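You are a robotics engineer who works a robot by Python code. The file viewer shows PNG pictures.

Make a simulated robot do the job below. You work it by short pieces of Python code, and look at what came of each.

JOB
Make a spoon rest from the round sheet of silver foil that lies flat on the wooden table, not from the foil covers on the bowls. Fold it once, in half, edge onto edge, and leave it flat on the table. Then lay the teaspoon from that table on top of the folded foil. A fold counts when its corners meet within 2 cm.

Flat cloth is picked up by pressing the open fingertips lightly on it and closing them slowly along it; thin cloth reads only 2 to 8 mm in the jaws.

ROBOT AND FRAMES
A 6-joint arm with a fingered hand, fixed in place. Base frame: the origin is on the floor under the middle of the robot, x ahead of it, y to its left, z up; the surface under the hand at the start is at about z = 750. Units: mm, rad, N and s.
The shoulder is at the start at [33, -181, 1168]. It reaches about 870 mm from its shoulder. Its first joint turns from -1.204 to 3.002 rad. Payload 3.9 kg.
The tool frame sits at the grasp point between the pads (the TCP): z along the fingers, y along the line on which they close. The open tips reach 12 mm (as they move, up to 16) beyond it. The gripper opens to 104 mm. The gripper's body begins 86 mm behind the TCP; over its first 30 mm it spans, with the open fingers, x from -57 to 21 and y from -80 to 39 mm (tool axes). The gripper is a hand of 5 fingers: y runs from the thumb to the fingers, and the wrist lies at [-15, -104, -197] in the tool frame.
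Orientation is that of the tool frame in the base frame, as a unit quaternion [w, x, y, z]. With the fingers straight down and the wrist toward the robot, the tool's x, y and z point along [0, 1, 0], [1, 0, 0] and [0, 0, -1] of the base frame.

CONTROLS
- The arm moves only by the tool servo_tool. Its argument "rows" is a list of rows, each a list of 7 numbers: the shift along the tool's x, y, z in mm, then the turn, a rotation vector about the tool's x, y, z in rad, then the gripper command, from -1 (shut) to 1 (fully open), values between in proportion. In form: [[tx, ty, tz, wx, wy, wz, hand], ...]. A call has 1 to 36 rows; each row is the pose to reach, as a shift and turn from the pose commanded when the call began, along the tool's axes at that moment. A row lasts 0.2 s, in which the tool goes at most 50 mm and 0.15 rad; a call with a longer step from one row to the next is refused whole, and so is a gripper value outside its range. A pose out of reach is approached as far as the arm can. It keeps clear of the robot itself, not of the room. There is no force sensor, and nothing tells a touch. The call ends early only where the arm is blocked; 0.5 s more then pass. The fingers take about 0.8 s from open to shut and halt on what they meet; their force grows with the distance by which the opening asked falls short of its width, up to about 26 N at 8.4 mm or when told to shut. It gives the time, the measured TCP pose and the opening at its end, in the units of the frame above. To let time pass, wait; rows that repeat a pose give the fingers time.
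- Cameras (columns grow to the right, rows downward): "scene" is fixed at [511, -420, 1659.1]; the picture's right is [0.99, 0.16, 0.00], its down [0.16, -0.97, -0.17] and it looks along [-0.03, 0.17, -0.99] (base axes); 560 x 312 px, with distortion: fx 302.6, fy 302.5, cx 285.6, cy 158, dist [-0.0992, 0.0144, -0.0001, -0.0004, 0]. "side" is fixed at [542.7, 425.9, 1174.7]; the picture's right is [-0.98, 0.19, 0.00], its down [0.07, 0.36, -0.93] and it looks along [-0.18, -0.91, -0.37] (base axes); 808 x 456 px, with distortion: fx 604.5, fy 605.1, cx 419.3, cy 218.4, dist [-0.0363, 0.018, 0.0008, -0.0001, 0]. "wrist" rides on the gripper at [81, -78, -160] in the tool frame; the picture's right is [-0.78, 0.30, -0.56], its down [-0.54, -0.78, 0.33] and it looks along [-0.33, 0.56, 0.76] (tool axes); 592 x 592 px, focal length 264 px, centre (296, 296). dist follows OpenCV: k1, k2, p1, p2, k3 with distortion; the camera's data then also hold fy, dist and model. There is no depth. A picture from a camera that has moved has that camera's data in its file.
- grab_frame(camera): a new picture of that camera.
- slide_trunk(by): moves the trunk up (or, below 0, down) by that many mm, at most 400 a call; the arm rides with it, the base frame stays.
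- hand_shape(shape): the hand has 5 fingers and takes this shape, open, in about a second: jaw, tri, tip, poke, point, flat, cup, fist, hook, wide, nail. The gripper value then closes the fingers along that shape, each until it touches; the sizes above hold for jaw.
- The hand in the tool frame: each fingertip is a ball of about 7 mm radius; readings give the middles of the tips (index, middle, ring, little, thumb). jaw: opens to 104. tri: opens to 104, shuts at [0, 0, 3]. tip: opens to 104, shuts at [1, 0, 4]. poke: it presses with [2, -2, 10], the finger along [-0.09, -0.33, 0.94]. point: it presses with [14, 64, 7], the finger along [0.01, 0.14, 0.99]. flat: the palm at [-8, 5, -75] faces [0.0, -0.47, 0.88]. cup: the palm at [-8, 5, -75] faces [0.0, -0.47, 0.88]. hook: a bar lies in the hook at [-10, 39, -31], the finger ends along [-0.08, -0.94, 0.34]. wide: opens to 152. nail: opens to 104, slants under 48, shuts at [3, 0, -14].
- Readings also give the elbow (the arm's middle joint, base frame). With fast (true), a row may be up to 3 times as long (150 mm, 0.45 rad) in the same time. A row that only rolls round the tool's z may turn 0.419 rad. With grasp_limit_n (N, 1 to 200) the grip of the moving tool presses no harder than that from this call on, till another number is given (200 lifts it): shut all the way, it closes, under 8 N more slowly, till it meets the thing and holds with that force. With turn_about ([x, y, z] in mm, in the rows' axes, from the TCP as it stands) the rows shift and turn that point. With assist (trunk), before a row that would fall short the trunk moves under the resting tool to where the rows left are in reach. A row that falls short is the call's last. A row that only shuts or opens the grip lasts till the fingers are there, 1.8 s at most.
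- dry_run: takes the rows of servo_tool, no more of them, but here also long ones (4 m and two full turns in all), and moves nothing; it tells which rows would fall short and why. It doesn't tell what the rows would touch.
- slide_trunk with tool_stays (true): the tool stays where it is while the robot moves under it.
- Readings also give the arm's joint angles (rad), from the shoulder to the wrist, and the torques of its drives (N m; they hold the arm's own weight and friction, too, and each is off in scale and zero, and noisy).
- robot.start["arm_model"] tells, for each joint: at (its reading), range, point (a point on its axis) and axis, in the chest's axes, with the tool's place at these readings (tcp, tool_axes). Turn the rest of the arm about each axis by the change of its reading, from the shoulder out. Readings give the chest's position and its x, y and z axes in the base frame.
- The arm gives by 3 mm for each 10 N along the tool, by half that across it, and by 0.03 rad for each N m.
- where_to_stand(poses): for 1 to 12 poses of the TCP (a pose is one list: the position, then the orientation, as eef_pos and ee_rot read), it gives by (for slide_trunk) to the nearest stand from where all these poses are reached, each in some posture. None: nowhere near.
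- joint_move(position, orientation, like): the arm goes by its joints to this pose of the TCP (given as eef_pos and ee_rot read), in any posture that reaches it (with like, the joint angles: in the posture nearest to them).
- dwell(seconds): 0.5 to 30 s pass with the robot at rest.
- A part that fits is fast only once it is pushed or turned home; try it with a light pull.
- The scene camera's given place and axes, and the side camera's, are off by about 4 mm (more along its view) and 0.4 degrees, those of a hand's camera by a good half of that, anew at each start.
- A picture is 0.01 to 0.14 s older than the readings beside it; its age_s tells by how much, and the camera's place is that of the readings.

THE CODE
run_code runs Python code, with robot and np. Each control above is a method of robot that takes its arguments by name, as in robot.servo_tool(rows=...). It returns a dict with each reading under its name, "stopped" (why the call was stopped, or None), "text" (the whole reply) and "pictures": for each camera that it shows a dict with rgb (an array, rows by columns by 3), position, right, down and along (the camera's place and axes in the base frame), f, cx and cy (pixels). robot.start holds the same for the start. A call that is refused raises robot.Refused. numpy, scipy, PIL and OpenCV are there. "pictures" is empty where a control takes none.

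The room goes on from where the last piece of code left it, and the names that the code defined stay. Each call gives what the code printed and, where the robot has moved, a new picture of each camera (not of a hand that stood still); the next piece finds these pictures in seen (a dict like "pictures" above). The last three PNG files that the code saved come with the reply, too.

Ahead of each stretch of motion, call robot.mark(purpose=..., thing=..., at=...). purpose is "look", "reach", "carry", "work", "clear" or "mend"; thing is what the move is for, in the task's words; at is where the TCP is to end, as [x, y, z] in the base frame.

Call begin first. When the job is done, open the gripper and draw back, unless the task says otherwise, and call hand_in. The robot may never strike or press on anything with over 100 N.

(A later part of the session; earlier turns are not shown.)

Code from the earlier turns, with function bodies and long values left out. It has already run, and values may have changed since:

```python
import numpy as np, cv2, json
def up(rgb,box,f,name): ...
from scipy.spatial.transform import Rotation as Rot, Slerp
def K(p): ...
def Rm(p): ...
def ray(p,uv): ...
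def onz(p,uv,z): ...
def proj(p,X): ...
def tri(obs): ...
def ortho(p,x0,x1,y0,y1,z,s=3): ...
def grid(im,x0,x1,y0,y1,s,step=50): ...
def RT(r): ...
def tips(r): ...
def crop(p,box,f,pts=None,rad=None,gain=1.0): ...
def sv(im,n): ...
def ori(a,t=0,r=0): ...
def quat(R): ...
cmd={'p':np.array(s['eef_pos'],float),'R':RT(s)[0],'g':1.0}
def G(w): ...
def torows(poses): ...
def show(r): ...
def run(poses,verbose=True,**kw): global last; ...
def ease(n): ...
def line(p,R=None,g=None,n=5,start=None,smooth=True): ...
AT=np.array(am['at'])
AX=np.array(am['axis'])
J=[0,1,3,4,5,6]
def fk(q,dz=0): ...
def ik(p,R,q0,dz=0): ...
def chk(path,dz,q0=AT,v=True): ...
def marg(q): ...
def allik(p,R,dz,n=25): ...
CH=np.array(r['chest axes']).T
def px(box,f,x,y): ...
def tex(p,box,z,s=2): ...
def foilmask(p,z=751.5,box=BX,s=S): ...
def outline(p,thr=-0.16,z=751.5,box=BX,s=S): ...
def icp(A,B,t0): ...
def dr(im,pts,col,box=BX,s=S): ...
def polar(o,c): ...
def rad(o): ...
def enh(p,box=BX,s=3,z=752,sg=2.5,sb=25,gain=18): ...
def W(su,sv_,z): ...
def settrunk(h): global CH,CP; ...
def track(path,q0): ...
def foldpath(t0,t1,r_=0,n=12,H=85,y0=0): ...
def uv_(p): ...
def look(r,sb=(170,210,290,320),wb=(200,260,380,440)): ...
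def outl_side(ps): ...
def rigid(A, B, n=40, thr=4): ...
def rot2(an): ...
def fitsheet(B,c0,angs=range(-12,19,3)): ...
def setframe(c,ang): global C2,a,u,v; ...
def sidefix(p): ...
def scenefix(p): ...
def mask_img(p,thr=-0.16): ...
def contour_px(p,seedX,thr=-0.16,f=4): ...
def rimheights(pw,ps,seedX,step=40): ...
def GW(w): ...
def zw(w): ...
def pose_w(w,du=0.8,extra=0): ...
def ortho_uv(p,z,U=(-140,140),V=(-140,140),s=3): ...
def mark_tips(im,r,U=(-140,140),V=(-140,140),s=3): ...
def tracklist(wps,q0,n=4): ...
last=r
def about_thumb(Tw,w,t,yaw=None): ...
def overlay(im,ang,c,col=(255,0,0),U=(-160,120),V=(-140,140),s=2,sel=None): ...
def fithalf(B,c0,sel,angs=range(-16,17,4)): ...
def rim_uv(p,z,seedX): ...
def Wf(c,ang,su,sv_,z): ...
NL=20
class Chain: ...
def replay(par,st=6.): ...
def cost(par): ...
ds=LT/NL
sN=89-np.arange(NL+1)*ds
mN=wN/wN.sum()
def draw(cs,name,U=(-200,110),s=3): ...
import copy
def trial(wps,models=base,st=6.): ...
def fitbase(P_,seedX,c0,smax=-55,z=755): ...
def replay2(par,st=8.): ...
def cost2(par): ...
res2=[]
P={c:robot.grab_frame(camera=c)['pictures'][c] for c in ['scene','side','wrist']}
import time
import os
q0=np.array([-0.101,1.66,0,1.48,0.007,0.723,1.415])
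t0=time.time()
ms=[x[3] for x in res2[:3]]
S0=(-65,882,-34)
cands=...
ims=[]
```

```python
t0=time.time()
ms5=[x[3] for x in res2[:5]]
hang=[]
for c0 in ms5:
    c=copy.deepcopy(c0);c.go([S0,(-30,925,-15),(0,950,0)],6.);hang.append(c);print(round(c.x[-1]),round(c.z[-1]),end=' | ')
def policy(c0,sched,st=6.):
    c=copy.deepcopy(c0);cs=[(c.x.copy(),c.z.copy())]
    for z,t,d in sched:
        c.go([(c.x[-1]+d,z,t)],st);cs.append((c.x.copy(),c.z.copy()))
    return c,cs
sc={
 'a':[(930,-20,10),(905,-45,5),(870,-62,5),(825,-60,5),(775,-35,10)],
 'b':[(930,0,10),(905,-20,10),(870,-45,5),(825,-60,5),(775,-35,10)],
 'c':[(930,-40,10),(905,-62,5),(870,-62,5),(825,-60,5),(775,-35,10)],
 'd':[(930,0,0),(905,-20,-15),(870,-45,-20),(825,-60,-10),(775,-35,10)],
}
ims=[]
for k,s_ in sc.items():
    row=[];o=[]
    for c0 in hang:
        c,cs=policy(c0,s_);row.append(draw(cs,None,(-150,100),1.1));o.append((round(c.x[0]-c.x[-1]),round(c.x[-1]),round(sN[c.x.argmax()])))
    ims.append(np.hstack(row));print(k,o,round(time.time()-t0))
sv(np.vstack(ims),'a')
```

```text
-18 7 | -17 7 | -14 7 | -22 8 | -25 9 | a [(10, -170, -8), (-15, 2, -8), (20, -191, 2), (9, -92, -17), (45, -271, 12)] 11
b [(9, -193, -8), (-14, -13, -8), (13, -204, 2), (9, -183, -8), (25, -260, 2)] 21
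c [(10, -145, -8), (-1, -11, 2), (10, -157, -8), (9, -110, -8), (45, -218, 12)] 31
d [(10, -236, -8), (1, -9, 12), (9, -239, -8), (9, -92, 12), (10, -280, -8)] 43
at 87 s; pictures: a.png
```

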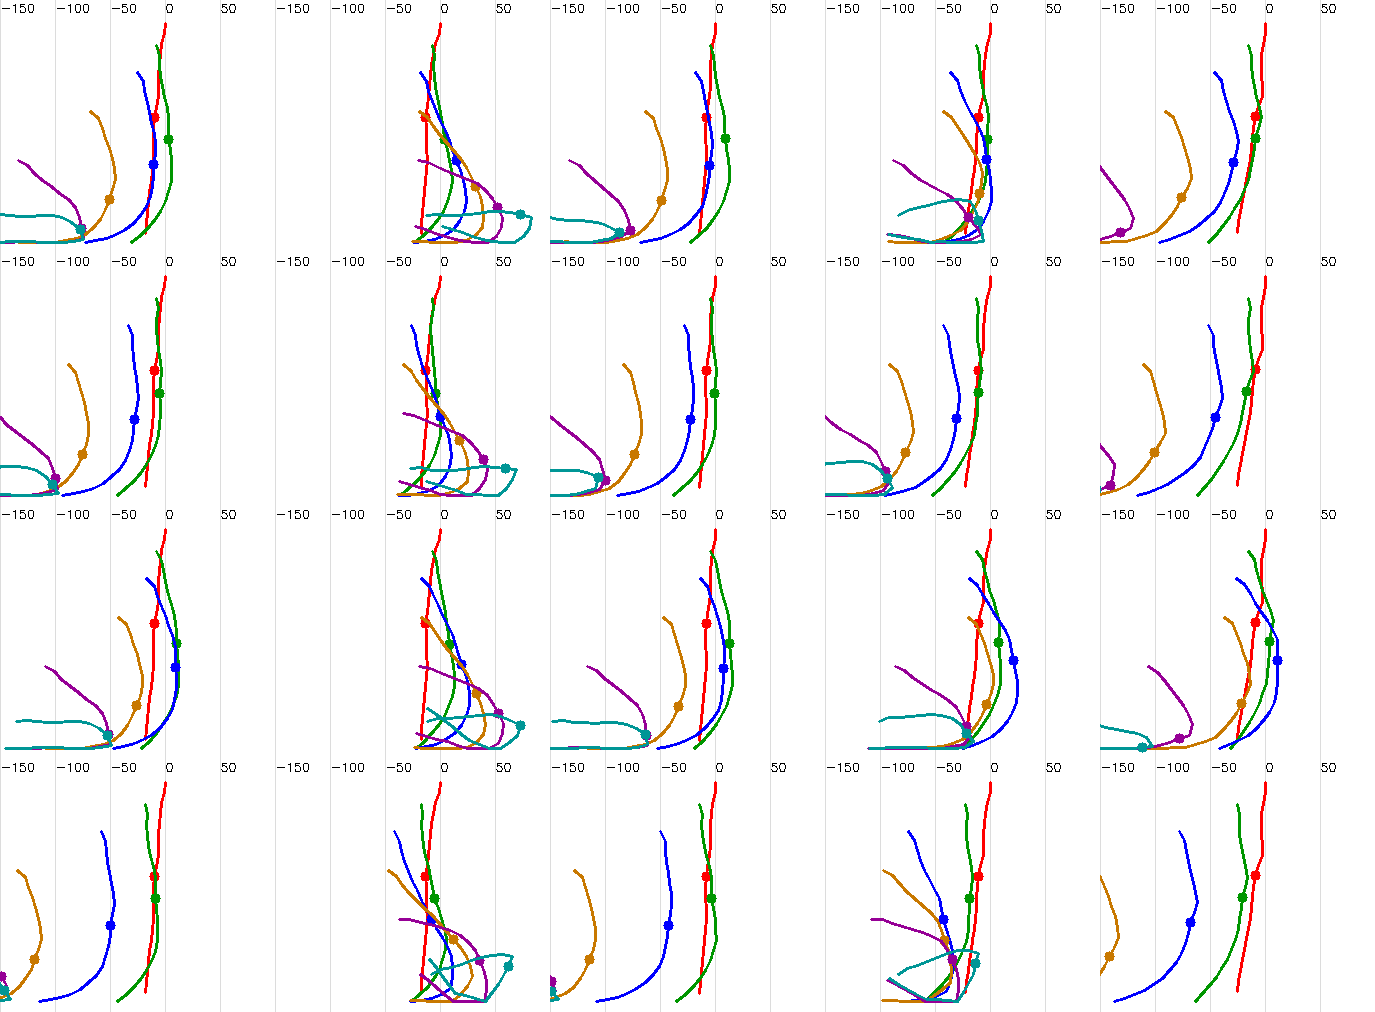

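```python
t0=time.time()
def runpath(c0,wps,st=6.):
    c=copy.deepcopy(c0);cs=[(c.x.copy(),c.z.copy())];g=[]
    for w_ in wps:
        c.go([w_],st);cs.append((c.x.copy(),c.z.copy()));g.append(round(c.x[0]-c.x[-1]))
    return c,cs,g
sc={
 'now':[S0,(-100,870,-62),(-150,850,-62),(-200,825,-60),(-240,800,-48),(-270,775,-35)],
 'l900':[S0,(0,905,-45),(-50,890,-62),(-100,860,-62),(-150,825,-60),(-190,800,-48),(-220,775,-35)],
 'l925':[S0,(0,925,-40),(-50,900,-62),(-100,865,-62),(-150,825,-60),(-190,800,-48),(-220,775,-35)],
 'l950':[S0,(-30,925,-15),(0,950,0),(-10,930,-35),(-35,905,-60),(-75,870,-62),(-120,825,-60),(-160,775,-35)],
}
ims=[]
for k,s_ in sc.items():
    row=[]
    for c0 in ms5:
        c,cs,g=runpath(c0,s_);row.append(draw(cs,None,(-280,40),.9));print(k,g,round(sN[c.x.argmax()]))
    ims.append(np.hstack(row))
sv(np.vstack(ims),'a');print(time.time()-t0)
print([np.degrees(c.rest).round() for c in ms5[:2]])
```

```text
now [83, 70, 53, 4, -12, -18] -17
now [81, 50, 1, -27, -41, -48] -36
now [83, 73, 72, 23, 7, 1] -8
now [85, 70, 47, 2, -12, -18] -17
now [84, 73, 85, 57, 33, 25] 2
l900 [83, 84, 58, 76, 39, 7, 1] -8
l900 [81, 88, 48, 13, -36, -47, -53] -36
l900 [83, 83, 60, 80, 52, 25, 20] 2
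l900 [85, 85, 56, 76, 27, -3, -11] -17
l900 [84, 80, 58, 80, 77, 57, 45] 12
l925 [83, 60, 47, 74, 45, 7, 1] -8
l925 [81, 64, 32, 24, -26, -43, -50] -36
l925 [83, 60, 50, 77, 58, 29, 22] 2
l925 [85, 60, 38, 74, 39, 8, 1] -8
l925 [84, 56, 45, 77, 77, 57, 45] 12
l950 [83, 69, 18, 18, 28, 71, 53, 16] 2
l950 [81, 72, 17, 18, -6, -46, -89, -104] -65
l950 [83, 67, 14, 16, 39, 74, 66, 26] 2
l950 [85, 70, 22, 18, -6, -45, -90, -106] -65
l950 [84, 66, 25, 21, -2, 74, 78, 45] 12
48.282350301742554
[array([31., 25.,  0.,  0.,  0.,  0.,  6., 12.,  0., -8.,  0.,  0.,  0.,  8.,  0.,  0.,  0.,  0.,  0.,  0.]), array([31., 25.,  0.,  0.,  0.,  0.,  6.,  0.,  0., -8.,  0.,  0.,  0.,  8.,  0.,  0.,  0.,  0.,  0.,  0.])]
at 87 s; pictures: a.png
```

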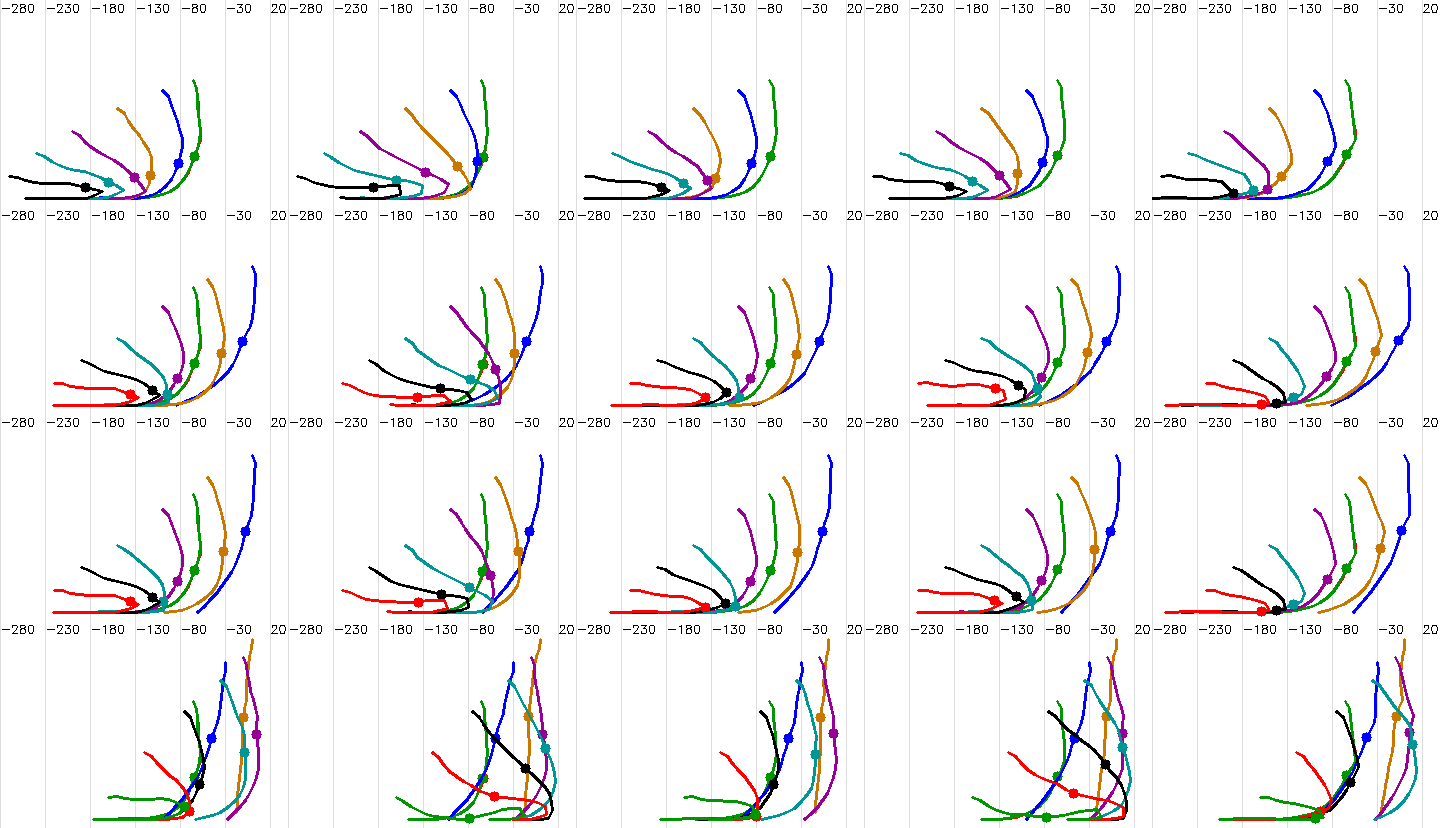

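```python
t0=time.time()
sc={}
for z1,u1 in ((855,-85),(845,-90),(845,-110),(835,-100),(835,-120)):
    sc[f'{z1},{u1}']=[S0,(u1,z1,-60),(u1-25,z1-4,-62),(u1-50,z1-8,-62),(u1-75,z1-12,-61),(u1-100,z1-16,-60)]
ims=[]
for k,s_ in sc.items():
    row=[]
    for c0 in ms5:
        c,cs,g=runpath(c0,s_);row.append(draw(cs,None,(-250,-20),1.2)[90:]);print(k,g[1:],round(sN[c.x.argmax()]),end=' | ')
    ims.append(np.hstack(row));print()
sv(np.vstack(ims),'a');print(time.time()-t0)
sf=scenefix(P['scene'])
for q_ in [(344,86),(172,210),(20,310),(190,311),(497,291)]:
    p_=onz(sf,np.array([q_],float),750)[0];print(q_,p_.round(),uv_(p_[None])[0].round())
```

```text
855,-85 [83, 61, 42, 37, 33] -8 | 855,-85 [69, 44, 20, 6, 1] -17 | 855,-85 [87, 70, 46, 40, 36] -8 | 855,-85 [84, 61, 45, 40, 35] -8 | 855,-85 [86, 83, 85, 83, 74] 21 | 
845,-90 [89, 65, 47, 39, 33] 2 | 845,-90 [73, 48, 24, 13, 9] -8 | 845,-90 [96, 74, 62, 56, 52] 12 | 845,-90 [90, 66, 54, 50, 46] 2 | 845,-90 [92, 78, 68, 62, 56] 12 | 
845,-110 [86, 62, 47, 39, 33] 2 | 845,-110 [57, 33, 11, 8, 5] -8 | 845,-110 [90, 67, 55, 50, 47] 2 | 845,-110 [84, 60, 42, 37, 32] 2 | 845,-110 [92, 78, 68, 62, 56] 12 | 
835,-100 [92, 71, 70, 70, 69] 12 | 835,-100 [71, 47, 22, 15, 11] -8 | 835,-100 [96, 75, 73, 73, 70] 12 | 835,-100 [90, 70, 69, 68, 67] 12 | 835,-100 [95, 79, 77, 75, 73] 21 | 
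835,-120 [84, 70, 70, 70, 69] 12 | 835,-120 [53, 28, 14, 10, 7] -8 | 835,-120 [89, 75, 73, 73, 70] 12 | 835,-120 [85, 70, 69, 68, 67] 12 | 835,-120 [90, 79, 77, 75, 73] 21 | 
30.481729984283447
(344, 86) [643.  -6. 750.] [248. 307. 750.]
(172, 210) [ 183. -479.  750.] [-401.  194.  750.]
(20, 310) [-240. -870.  750.] [-974.  126.  750.]
(190, 311) [ 294. -756.  750.] [-475.  -95.  750.]
(497, 291) [1194. -569.  750.] [ 363. -473.  750.]
at 87 s; pictures: a.png
```

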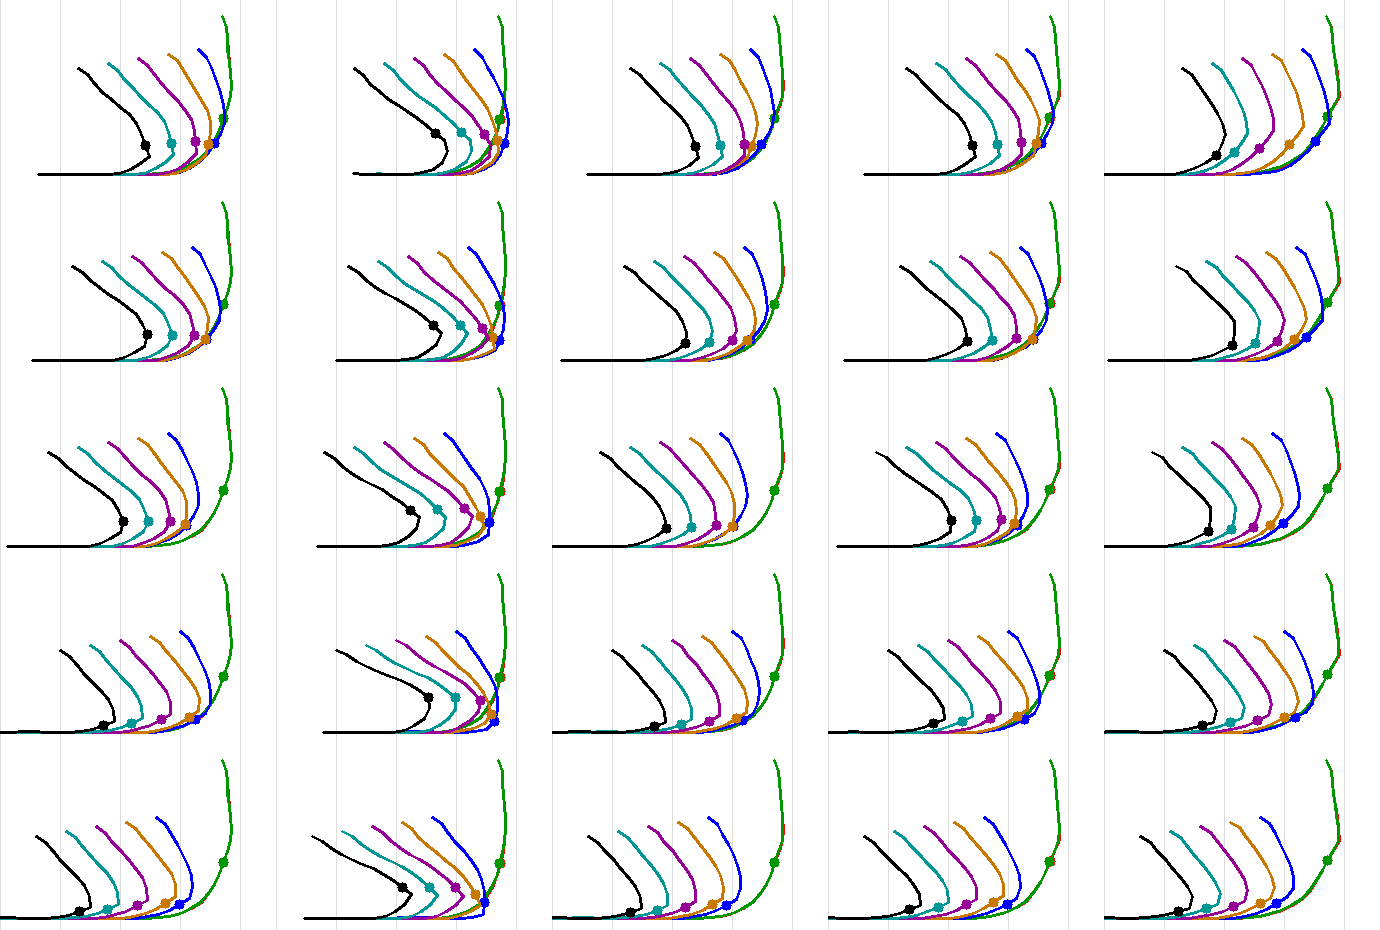

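```python
def Wa(uu,z,dv=0): return W(uu,7+(-64-uu)*np.tan(np.radians(9))+dv,z)
wp=[(-64,882,-34),(-90,860,-58),(-135,848,-60),(-165,835,-60),(-190,815,-54),(-205,790,-44),(-215,768,-32),(-215,764,-10),(-120,764,-10)]
for h in (-95,-80,-65,-50):
    settrunk(h)
    for yaw in (32,37):
        q=q0.copy();o=[]
        for uu,z,t in wp:
            q,e=ik(Wa(uu,z),ori(yaw,t),q);pts=fk(q)[2]
            o.append(f'{e:3.0f}/{marg(q):.2f}/{pts[2][2]:.0f}')
        print(h,yaw,' '.join(o))
settrunk(-135)
def pose7(p,R):
    x,y,z,w_=R.as_quat();return [*map(float,p),float(w_),float(x),float(y),float(z)]
r=robot.where_to_stand(poses=[pose7(Wa(uu,z),ori(36,t)) for uu,z,t in wp]);print(r['text'])
print(last['text'])
```

```text
-95 32   0/0.83/1086   0/0.50/1082   0/0.74/1002   6/0.65/1007  14/0.61/1006  21/0.63/1003  27/0.70/1002  28/0.94/1016   0/0.91/925
-95 37   0/0.73/1108   0/0.37/1093   0/0.41/1068   0/0.43/1050   4/0.64/1005  11/0.66/1003  17/0.72/1003  21/0.95/1016   0/0.86/916
-80 32   0/0.71/1119   0/0.33/1109   0/0.36/1084   0/0.37/1067   4/0.57/1023  11/0.59/1019  18/0.65/1017  20/0.87/1030   0/0.94/927
-80 37   0/0.62/1133   0/0.23/1110   0/0.22/1093   0/0.19/1082   0/0.30/1068   1/0.61/1019   8/0.67/1018  13/0.88/1030   0/0.85/920
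-65 32   0/0.59/1148   0/0.18/1125   0/0.16/1109   0/0.13/1098   0/0.24/1086   1/0.55/1036   8/0.61/1032  11/0.81/1044   0/0.95/930
-65 37   0/0.51/1155   0/0.10/1120   0/0.06/1106   0/0.01/1096   0/0.08/1093   0/0.23/1086   0/0.50/1056   4/0.81/1044   0/0.85/926
-50 32   0/0.48/1172   0/0.05/1134   0/0.01/1120   3/0.00/1113   0/0.01/1108   0/0.16/1104   0/0.40/1079   2/0.75/1058   0/0.94/936
-50 37   0/0.40/1174   3/0.00/1128   7/0.00/1119  11/0.00/1113   7/0.00/1108   0/0.02/1107   0/0.21/1105   0/0.54/1096   0/0.21/1157
by: 100.0
clock: 87.3
eef_pos: [564.8, -431.6, 882.2]
ee_rot: [0.123, 0.415, 0.862, 0.263]
grip_width: 2.8
shape: jaw
fingertips: [[6.3, 7.7, 4.1], [-11.1, 5.3, 1.9], [-26.8, 1.6, -0.2], [-42.2, 3.9, -12.0], [0.5, -2.0, 0.1]]
joint angles: [-0.101, 1.66, 0.0, 1.48, 0.007, 0.723, 1.415]
joint torques: [9.48, 12.72, -0.31, -2.64, 1.0, 0.17, -0.04]
elbow: [115.7, -514.0, 1034.7]
joints allow a turn about the tool's z of: [0.0, -4.712]
trunk travel left (down, up): [-140.0, 317.0]
chest position: [41.2, -4.6, 1029.1]
chest axes: [[0.9656, 0.0011, -0.2601], [0.0, 1.0, 0.0044], [0.2601, -0.0042, 0.9656]]
at 87 s; pictures: scene, wrist, side
```

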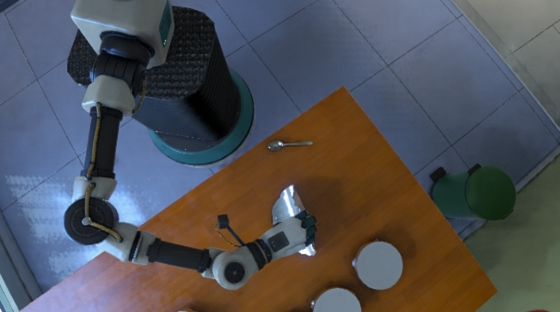

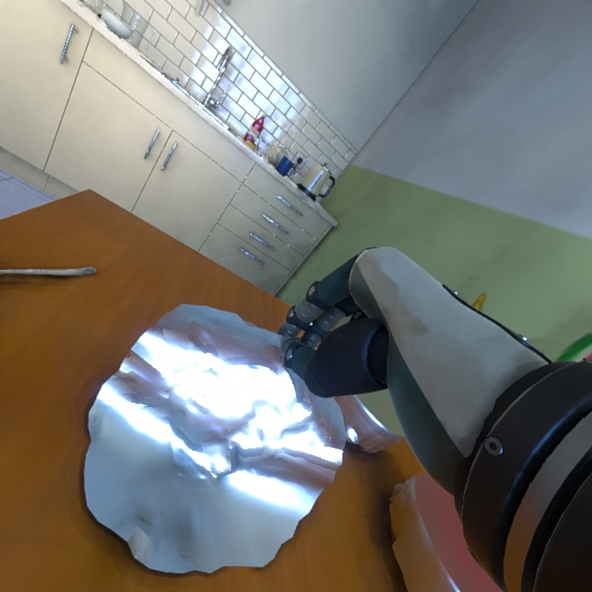

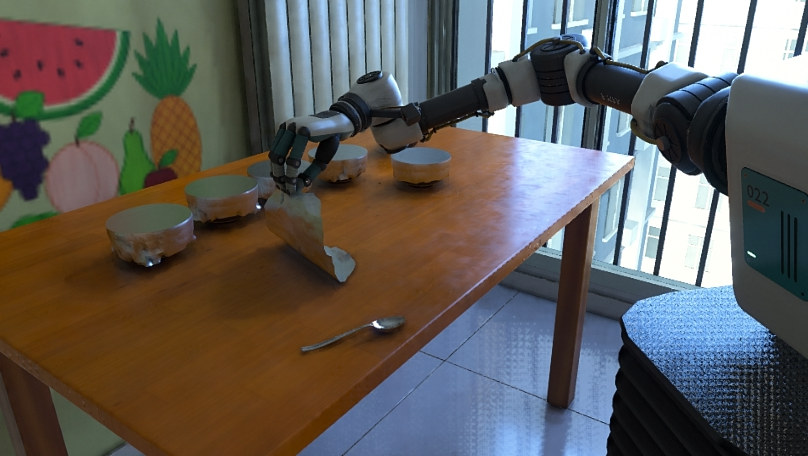

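```python
S_=sidefix(seen['side']);sf=scenefix(seen['scene'])
pts=fk(q0)[2];print(pts.round())
im=cv2.resize(seen['side']['rgb'],None,fx=3,fy=3,interpolation=cv2.INTER_CUBIC).copy()
for i,q_ in enumerate(proj(S_,pts)):
    cv2.circle(im,(int(q_[0]*3+1),int(q_[1]*3+1)),5,(255,0,0),-1);cv2.putText(im,str(i),(int(q_[0]*3+8),int(q_[1]*3)),0,.7,(255,255,0),2)
sv(im[60:900,700:1900],'a')
for q_ in [(421,157),(340,150),(222,186),(150,215)]:
    p_=onz(S_,np.array([q_],float),815)[0];print(q_,p_.round(),uv_(p_[None])[0].round())
for uu,z,t in [(-24,829,-62),(-100,835,-60),(-130,815,-54),(-145,790,-44),(-150,768,-32)]:
    q,e=ik(Wa(uu,z),ori(38,t),q0);print(uu,z,t,round(e),uv_(fk(q)[2][2:]).round().tolist())
```

```text
[[  78. -110. 1020.]
 [  78. -180. 1020.]
 [ 117. -510. 1037.]
 [ 206. -548. 1007.]
 [ 420. -561.  993.]
 [ 461. -529.  975.]]
(421, 157) [ 306. -775.  815.] [-476. -118.  815.]
(340, 150) [ 470. -862.  815.] [-395. -284.  815.]
(222, 186) [ 698. -662.  815.] [ -92. -256.  815.]
(150, 215) [ 797. -536.  815.] [  62. -213.  815.]
-24 829 -62 0 [[-337.0, 169.0, 1065.0], [-311.0, 107.0, 989.0], [-247.0, -22.0, 829.0], [-192.0, -20.0, 838.0]]
-100 835 -60 0 [[-487.0, 251.0, 885.0], [-448.0, 165.0, 847.0], [-322.0, -10.0, 843.0], [-268.0, -8.0, 850.0]]
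-130 815 -54 5 [[-505.0, 236.0, 955.0], [-470.0, 156.0, 903.0], [-349.0, -11.0, 843.0], [-294.0, -9.0, 844.0]]
-145 790 -44 12 [[-504.0, 235.0, 955.0], [-475.0, 152.0, 905.0], [-353.0, -18.0, 852.0], [-298.0, -14.0, 844.0]]
-150 768 -32 14 [[-499.0, 231.0, 959.0], [-471.0, 145.0, 913.0], [-337.0, -19.0, 874.0], [-286.0, -15.0, 855.0]]
at 87 s; pictures: a.png
```

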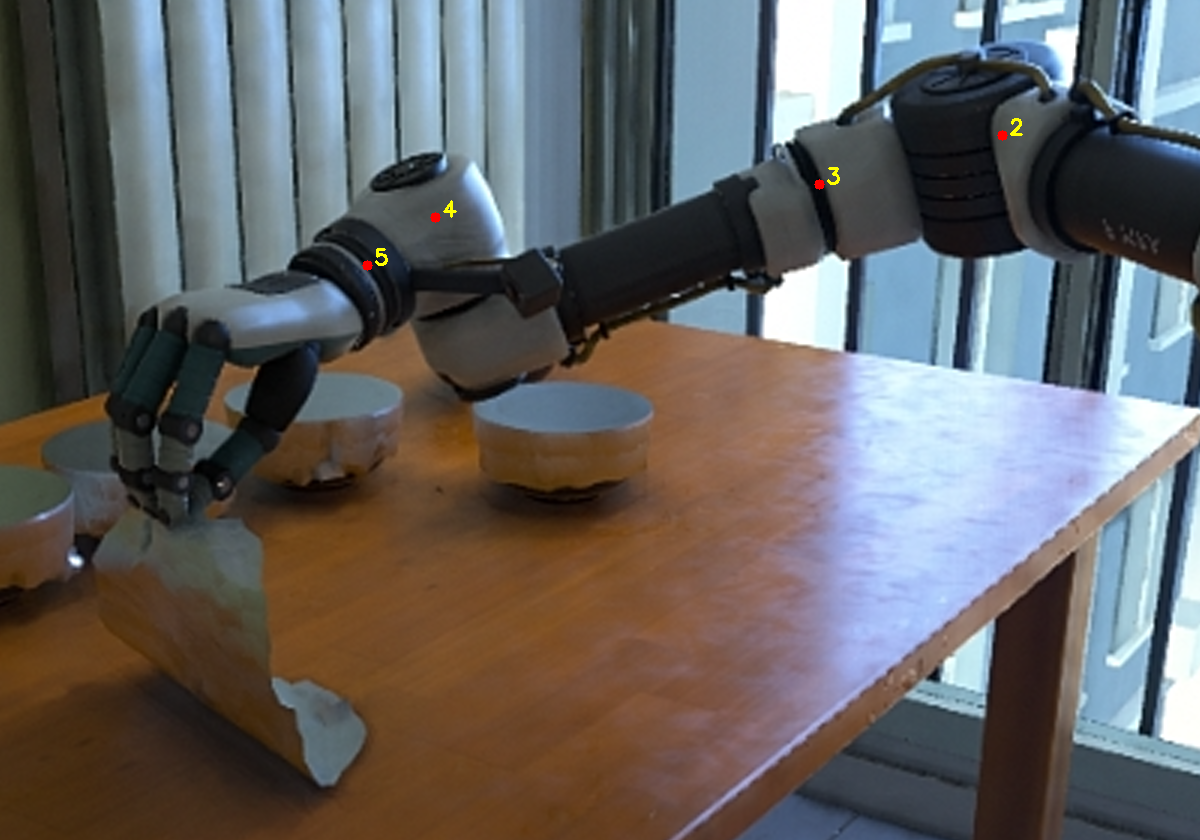

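```python
def axes(q):
    R=np.eye(3);o=[]
    for j in J:
        ax=AX[j]/np.linalg.norm(AX[j]);o.append(CH@R@ax);R=R@Rot.from_rotvec(ax*(q[j]-AT[j])).as_matrix()
    return np.array(o)
def housing(q,ext=47,rad=42):
    pts=fk(q)[2];A=axes(q);d=A[4];off=(pts[3]-pts[4])@d
    if off<0: d=-d;off=-off
    e1=np.cross(d,[0.3,0.5,0.8]);e1/=np.linalg.norm(e1);e2=np.cross(d,e1);ph=np.linspace(0,2*np.pi,24,endpoint=False)
    ring=np.outer(np.cos(ph),e1)+np.outer(np.sin(ph),e2)
    return np.vstack([pts[4]+d*(off+ext)+ring*rad*.85,pts[4]+d*(off+ext-15)+ring*rad,pts[4]+ring*rad,pts[4]-d*42+ring*rad*.85]),off
H_,off=housing(q0);print(off,H_[:,2].min())
im=cv2.resize(seen['side']['rgb'],None,fx=3,fy=3,interpolation=cv2.INTER_CUBIC).copy()
for q_ in proj(S_,H_): cv2.circle(im,(int(q_[0]*3+1),int(q_[1]*3+1)),2,(255,0,0),-1)
sv(im[150:600,900:1500],'a')
BOWLS=np.array([[306,-775],[470,-862],[698,-662],[797,-545]])
def clear(q):
    H_,_=housing(q);dz=H_[:,2].min()-750
    db=min(np.hypot(np.maximum(np.linalg.norm(H_[:,:2]-b,axis=1)-68,0),np.maximum(H_[:,2]-820,0)).min() for b in BOWLS)
    return dz,db
def scan(wps,qs,n=4):
    q=qs.copy();out=[]
    for (pa,Ra),(pb,Rb) in zip(wps[:-1],wps[1:]):
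        E=[];C=[];M=[]
        for p,R,g in line(pb,Rb,0,n,start=(np.array(pa,float),Ra,0),smooth=False):
            q,e=ik(p,R,q);E.append(e);C.append(clear(q));M.append(marg(q))
        C=np.array(C);out.append(f'e{max(E):.0f} m{min(M):.2f} t{C[:,0].min():.0f} b{C[:,1].min():.0f}')
    return ' | '.join(out),q
for h in (-135,-100,-70):
    settrunk(h);qs,_=ik(cmd['p'],cmd['R'],q0)
    for sh in (0,60,90):
        for yaw in (37,):
            w_=[(cmd['p'],cmd['R'])]+[(Wa(uu+sh,z),ori(yaw,t)) for uu,z,t in wp[:7]]
            print(h,sh,yaw,scan(w_,qs)[0])
settrunk(-135)
```

```text
61.681566381008494 879.1289239637351
-135 0 37 e0 m0.89 t123 b135 | e2 m1.03 t16 b99 | e14 m0.90 t-8 b55 | e19 m0.79 t-25 b24 | e27 m0.75 t-30 b13 | e34 m0.75 t-29 b1 | e40 m0.79 t-18 b4
-135 60 37 e0 m0.56 t124 b153 | e0 m0.52 t47 b144 | e0 m0.54 t23 b99 | e0 m0.63 t2 b73 | e7 m0.83 t-14 b61 | e14 m0.89 t-14 b55 | e18 m0.92 t-5 b52
-135 90 37 e0 m0.41 t125 b162 | e0 m0.43 t49 b154 | e0 m0.44 t30 b123 | e0 m0.49 t15 b94 | e0 m0.55 t5 b82 | e1 m0.73 t-3 b84 | e4 m0.96 t1 b76
-100 0 37 e0 m0.74 t128 b156 | e0 m0.43 t47 b97 | e0 m0.44 t23 b58 | e0 m0.50 t4 b36 | e7 m0.66 t-9 b29 | e14 m0.66 t-8 b25 | e20 m0.69 t-3 b25
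-100 60 37 e0 m0.46 t132 b171 | e0 m0.25 t52 b143 | e0 m0.25 t33 b97 | e0 m0.26 t20 b70 | e0 m0.28 t18 b57 | e0 m0.39 t18 b58 | e0 m0.56 t19 b70
-100 90 37 e0 m0.33 t133 b179 | e0 m0.18 t51 b153 | e0 m0.18 t34 b122 | e0 m0.18 t22 b93 | e0 m0.20 t22 b78 | e0 m0.29 t24 b78 | e0 m0.40 t31 b89
-70 0 37 e0 m0.52 t138 b173 | e0 m0.14 t53 b96 | e0 m0.11 t34 b54 | e0 m0.07 t21 b32 | e0 m0.09 t21 b26 | e0 m0.18 t22 b28 | e2 m0.40 t20 b48
-70 60 37 e0 m0.36 t141 b185 | e0 m0.03 t52 b143 | e0 m0.01 t35 b97 | e2 m0.00 t26 b71 | e1 m0.00 t24 b56 | e0 m0.06 t28 b56 | e0 m0.17 t39 b66
-70 90 37 e0 m0.26 t142 b191 | e3 m0.00 t54 b157 | e4 m0.00 t40 b124 | e6 m0.00 t31 b97 | e5 m0.00 t27 b78 | e0 m0.01 t29 b77 | e0 m0.11 t41 b85
at 87 s; pictures: a.png
```

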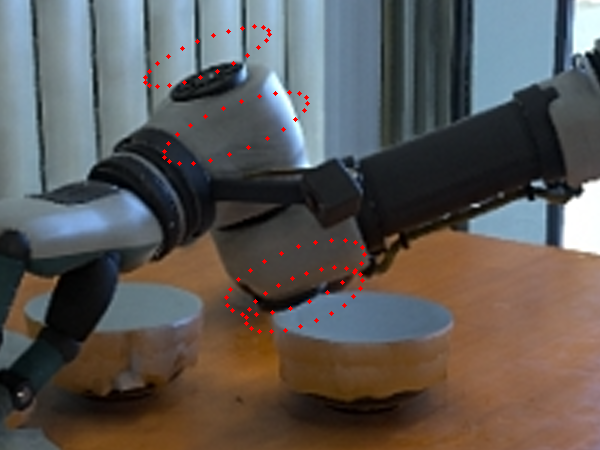

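```python
t0=time.time()
def tail(k,tm): return [(-15,868,tm),(-45,856,tm),(-75,846,tm),(-100,834,tm),(-120,815,max(tm,-48)),(-135,790,max(tm,-38)),(-145,770,-28)]
sc={'lift58':[S0,(-65,917,-34),(20,900,-45)]+tail(0,-58),
    'lift45':[S0,(-65,917,-34),(20,900,-40)]+tail(0,-45),
    'flat58':[S0,(20,885,-45)]+tail(0,-58),
    'flat45':[S0,(20,885,-40)]+tail(0,-45)}
ims=[]
for k,s_ in sc.items():
    row=[]
    for c0 in ms5:
        c,cs,g=runpath(c0,s_);row.append(draw(cs[-8:],None,(-200,40),1.15)[50:]);print(k,g[-8:],round(sN[c.x.argmax()]))
    ims.append(np.hstack(row));print()
sv(np.vstack(ims),'a');print(time.time()-t0)
```

```text
lift58 [88, 77, 80, 56, 32, 14, 4, 0] -8
lift58 [93, 63, 34, 4, -17, -27, -35, -38] -27
lift58 [87, 79, 85, 68, 43, 24, 9, 0] -8
lift58 [89, 78, 76, 46, 22, 2, -13, -19] -17
lift58 [85, 79, 85, 90, 85, 75, 60, 50] 21

lift45 [90, 86, 94, 102, 102, 83, 68, 58] 21
lift45 [94, 82, 56, 26, 2, -10, -18, -20] -17
lift45 [89, 88, 96, 106, 117, 111, 96, 85] 41
lift45 [92, 88, 96, 104, 92, 73, 58, 48] 12
lift45 [87, 88, 95, 102, 108, 102, 86, 76] 31

flat58 [100, 76, 80, 56, 32, 14, 4, 0] -8
flat58 [105, 71, 42, 13, -5, -19, -29, -33] -27
flat58 [99, 78, 85, 73, 48, 28, 13, 3] -8
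flat58 [102, 77, 75, 46, 21, 1, -14, -19] -17
flat58 [98, 78, 85, 90, 85, 75, 60, 50] 21

flat45 [102, 85, 94, 102, 117, 107, 92, 82] 41
flat45 [107, 80, 54, 24, 0, -16, -27, -31] -27
flat45 [101, 87, 96, 106, 118, 111, 96, 85] 41
flat45 [104, 87, 96, 104, 90, 72, 57, 47] 12
flat45 [100, 87, 95, 102, 108, 102, 86, 76] 31

43.00603270530701
at 87 s; pictures: a.png
```

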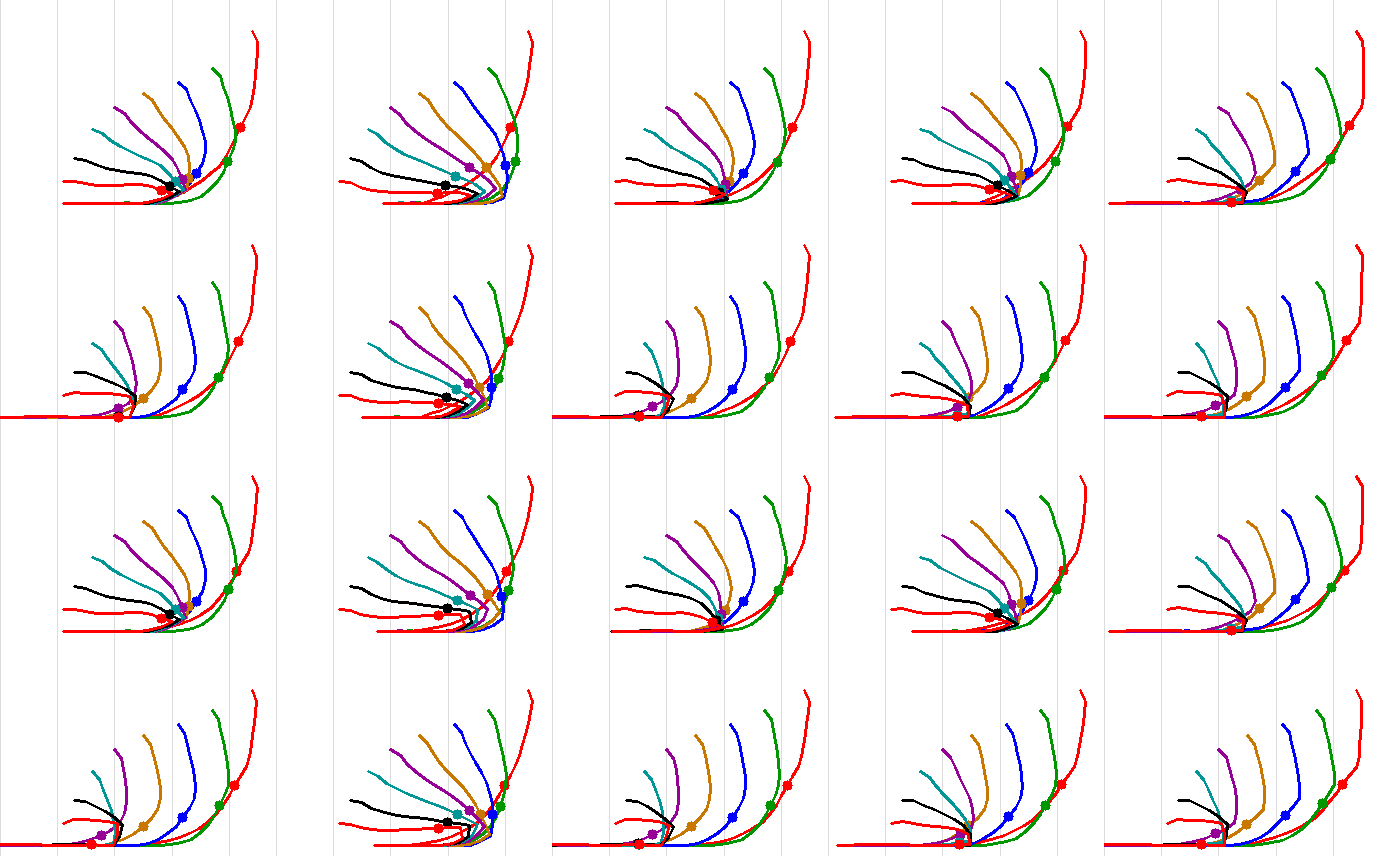

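```python
wp2=[(20,900,-48),(-15,870,-65),(-45,858,-65),(-75,847,-62),(-100,835,-57),(-120,815,-48),(-135,790,-38),(-145,768,-26)]
for h in (-115,-105,-95):
    settrunk(h);p1=cmd['p']+[0,0,h+135];qs,_=ik(p1,cmd['R'],q0)
    for yaw in (31,34,37):
        w_=[(p1,cmd['R'])]+[(W(uu,9,z),ori(yaw,t)) for uu,z,t in wp2]
        print(h,yaw,scan(w_,qs,3)[0])
settrunk(-135)
for c0 in ms5:
    c,cs,g=runpath(c0,[S0,(-65,912,-34)]+wp2);print(g[-8:],round(sN[c.x.argmax()]))
```

```text
-115 31 e0 m0.48 t131 b183 | e0 m0.36 t48 b156 | e0 m0.37 t35 b127 | e0 m0.40 t31 b102 | e0 m0.53 t23 b87 | e6 m0.88 t9 b86 | e10 m0.89 t10 b85 | e10 m0.92 t21 b67
-115 34 e0 m0.47 t126 b181 | e0 m0.32 t43 b152 | e0 m0.33 t30 b123 | e0 m0.35 t27 b97 | e0 m0.45 t25 b82 | e0 m0.63 t11 b83 | e4 m0.90 t13 b83 | e4 m0.92 t23 b63
-115 37 e0 m0.45 t120 b179 | e0 m0.28 t39 b151 | e0 m0.28 t26 b121 | e0 m0.30 t24 b94 | e0 m0.38 t24 b79 | e0 m0.51 t23 b78 | e0 m0.68 t23 b78 | e0 m0.79 t28 b71
-105 31 e0 m0.45 t134 b190 | e0 m0.29 t48 b156 | e0 m0.29 t36 b127 | e0 m0.31 t33 b102 | e0 m0.41 t32 b86 | e0 m0.59 t15 b85 | e4 m0.86 t15 b90 | e4 m0.88 t24 b74
-105 34 e0 m0.43 t127 b188 | e0 m0.25 t43 b152 | e0 m0.24 t31 b123 | e0 m0.26 t29 b97 | e0 m0.34 t30 b81 | e0 m0.48 t28 b80 | e0 m0.65 t26 b85 | e0 m0.75 t30 b84
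-105 37 e0 m0.41 t122 b185 | e0 m0.21 t39 b151 | e0 m0.20 t27 b121 | e0 m0.22 t25 b94 | e0 m0.28 t27 b78 | e0 m0.40 t29 b78 | e0 m0.53 t31 b79 | e0 m0.62 t36 b86
-95 31 e0 m0.41 t135 b197 | e0 m0.21 t48 b156 | e0 m0.20 t36 b127 | e0 m0.22 t34 b102 | e0 m0.30 t35 b85 | e0 m0.44 t36 b84 | e0 m0.61 t31 b91 | e0 m0.70 t33 b99
-95 34 e0 m0.40 t129 b194 | e0 m0.18 t43 b152 | e0 m0.16 t31 b123 | e0 m0.18 t30 b97 | e0 m0.25 t31 b81 | e0 m0.36 t35 b79 | e0 m0.50 t37 b86 | e0 m0.58 t39 b93
-95 37 e0 m0.38 t123 b192 | e0 m0.14 t39 b151 | e0 m0.12 t27 b121 | e0 m0.14 t26 b94 | e0 m0.19 t28 b78 | e0 m0.29 t33 b77 | e0 m0.41 t37 b79 | e0 m0.49 t42 b87
[87, 70, 66, 37, 12, -5, -15, -19] -17
[92, 58, 29, -1, -16, -27, -35, -38] -27
[86, 73, 77, 55, 32, 15, 4, 0] -8
[88, 70, 57, 28, 11, -5, -15, -19] -17
[84, 72, 78, 86, 87, 76, 61, 51] 21
at 87 s; pictures: none, as the robot has not moved
```

```python
robot.mark(purpose='work',thing='round sheet of foil',at=[566,-432,922])
r=robot.slide_trunk(by=40);show(r);print(r['text'])
settrunk(-95)
```

```text
t 88.4 stopped None pos [ 565.8 -431.   920.6] err [-0.3  1.  38.6] roterr(deg) [0.1 0.2 0.1] w 2.8
 tips tool [[6.3, 7.7, 4.1], [-11.1, 5.3, 1.9], [-26.8, 1.6, -0.2], [-42.2, 3.9, -12.0], [0.5, -2.0, 0.1]]
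 tips world [[568.6, -420.7, 921.5], [577.0, -436.3, 921.9], [583.5, -451.2, 921.6], [589.5, -466.2, 932.6], [564.2, -431.6, 919.4]]
 q [-0.29, 1.778, 0.0, 1.489, 0.279, 0.712, 1.223] tau [10.04, 11.65, -0.24, -3.32, 0.89, 0.22, -0.06]
clock: 88.4
eef_pos: [565.8, -431.0, 920.6]
ee_rot: [0.125, 0.415, 0.862, 0.264]
grip_width: 2.8
shape: jaw
fingertips: [[6.3, 7.7, 4.1], [-11.1, 5.3, 1.9], [-26.8, 1.6, -0.2], [-42.2, 3.9, -12.0], [0.5, -2.0, 0.1]]
joint angles: [-0.29, 1.778, 0.0, 1.489, 0.279, 0.712, 1.223]
joint torques: [10.04, 11.65, -0.24, -3.32, 0.89, 0.22, -0.06]
elbow: [121.5, -506.5, 1111.4]
trunk travel left (down, up): [-180.0, 277.0]
chest position: [25.9, -4.4, 1070.7]
chest axes: [[0.979, 0.001, -0.2038], [-0.0001, 1.0, 0.0046], [0.2038, -0.0045, 0.979]]
at 89 s; pictures: scene, wrist, side
```

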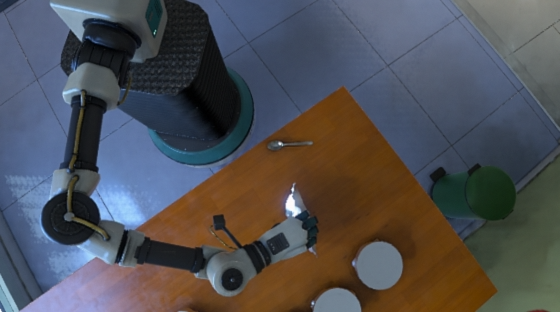

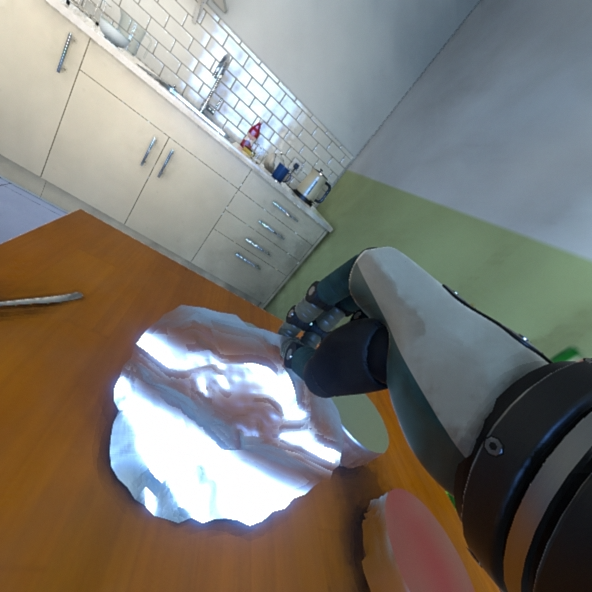

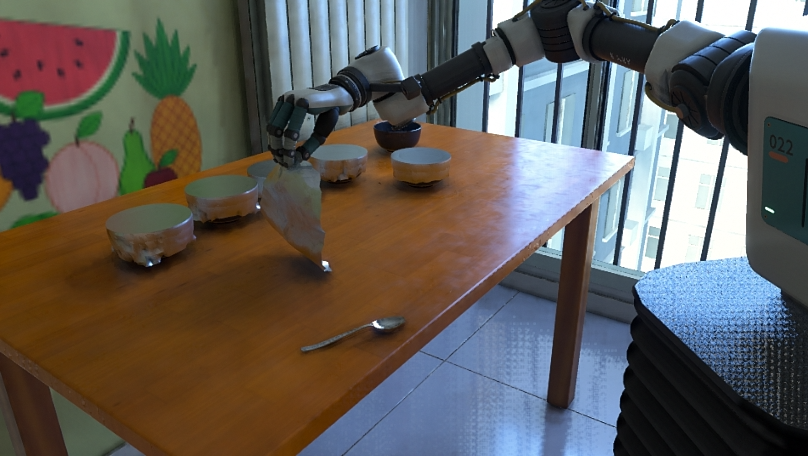

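```python
cmd['p']=np.array([566.1,-431.3,921.3])
P23=dict(seen)
im=ortho_uv(seen['wrist'],753,(-180,20),(-120,120),3);im2=ortho_uv(sidefix(seen['side']),753,(-180,20),(-120,120),3)
sv(np.hstack([im,im2]),'a')
sv(crop(seen['side'],(230,130,380,290),6,None,7,1.6),'b')
for c0 in ms5:
    c,cs,g=runpath(c0,[S0,(-64,920.6,-34)]);print(round(c.x[-1]),round(c.x.max()),np.round(c.z[-6:]))
```

```text
-133 -61 [33. 26. 19. 12.  6. -0.]
-137 -62 [33. 25. 19. 12.  6. -0.]
-132 -61 [33. 25. 18. 12.  6. -0.]
-134 -61 [34. 27. 19. 13.  6. -0.]
-130 -60 [35. 27. 20. 13.  6. -0.]
at 89 s; pictures: a.png, b.png
```

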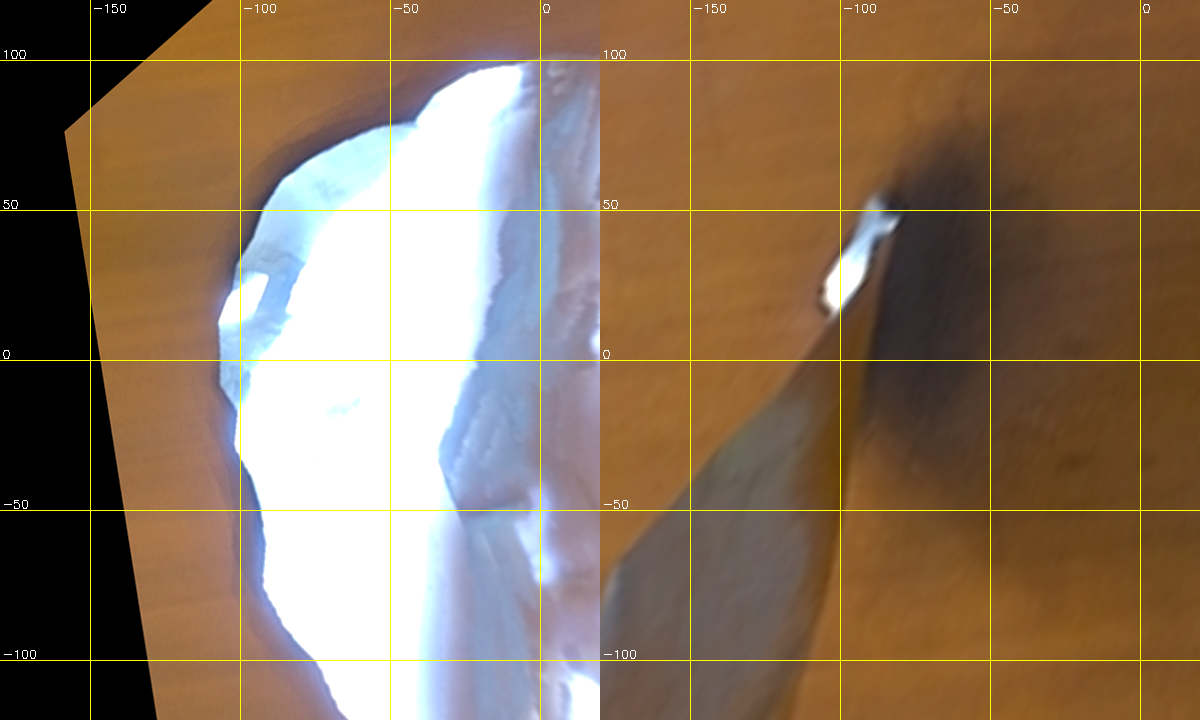

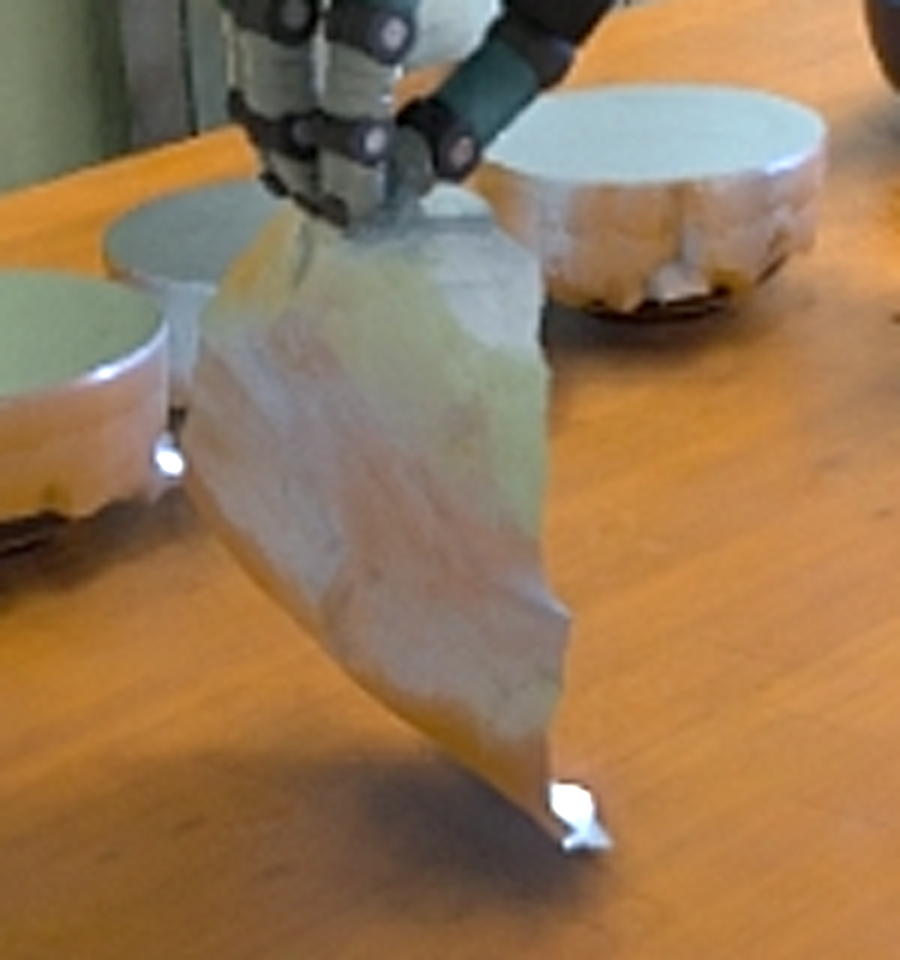

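```python
names=[k for k in list(globals().keys()) if not k.startswith('_')]
print(names[-110:])
for k in names:
    v_=globals()[k]
    if isinstance(v_,np.ndarray) and v_.ndim==2 and v_.shape[1]==3 and 4<=v_.shape[0]<=7: print(k,v_)
print(res2[0][2])
```

```text
['P11', 'mask_img', 'contour_px', 'rimheights', 'rh', 'GW', 'zw', 'pose_w', 'P12', 'P13', 'datetime', 'ortho_uv', 'mark_tips', 'R_', 'seq', 'P14', 'tracklist', 'wps', 'P15', 'about_thumb', 'Tw', 'Tw2', 'ps1', 'pw1', 'P16', 'P17', 'MO', 'overlay', 'fithalf', 'rim_uv', 'sel', 'fits', 'UU', 'f', 'y1', 'Wf', 'ang', 'P18', 'wp', 'P19', 'tt', 'du', 'P20', 'minimize', 'NL', 'LT', 'ds', 'sN', 'wN', 'mN', 'Chain', 'HIST', 'replay', 'par', 'OBS', 'cost', 'res', 'cst', 'draw', 'base', 'copy', 'trial', 'C_', 'rows_', 'wp2', 'pp2', 'P21', 'ens', 'P22', 'fitbase', 'fb', 'replay2', 'cost2', 'res2', 'b_', 'inspect', 'm', 'ms', 'cands', 'os', 'yaw', 'out', 'uu', 'S0', 'ms5', 'hang', 'c0', 'policy', 'row', 'cs', 'runpath', 'z1', 'u1', 'sf', 'Wa', 'e', 'pts', 'pose7', 'S_', 'axes', 'housing', 'H_', 'BOWLS', 'clear', 'scan', 'qs', 'sh', 'tail', 'P23', 'im2']
PT [[  38.5 -107.4    1.4]
 [  38.5 -177.1    1.6]
 [  59.4 -260.3   51.7]
 [ 135.8 -454.2  157. ]
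 [ 220.4 -432.1  105.5]
 [ 402.3 -352.3   22.8]
 [ 439.2 -352.6  -17.9]]
AX [[-0.  -1.   0. ]
 [-0.9  0.   0.4]
 [ 0.   0.   0. ]
 [ 0.3  0.5  0.8]
 [ 0.7  0.4 -0.6]
 [ 0.7 -0.2  0.7]
 [ 0.7 -0.  -0.7]]
OBS [[-102.   nan    8.]
 [   1.   nan   15.]
 [ -31.   -1.   28.]
 [ -50.   -8.   14.]
 [ -88.    1.    0.]
 [ -46.  -46.   nan]]
pts [[  78.3 -110.4 1020.2]
 [  78.4 -180.1 1020.1]
 [ 116.9 -509.7 1037.2]
 [ 205.9 -548.1 1007.1]
 [ 420.2 -561.5  993.3]
 [ 460.7 -529.1  975.2]]
[[-101.6  -37.     6.4]
 [  -4.8   57.    13.8]
 [ -28.9   -9.4   19.5]
 [ -45.   -16.7    5.1]
 [ -80.9   -0.1    0. ]
 [ -43.8  -57.2   44.2]]
at 89 s; pictures: none, as the robot has not moved
```

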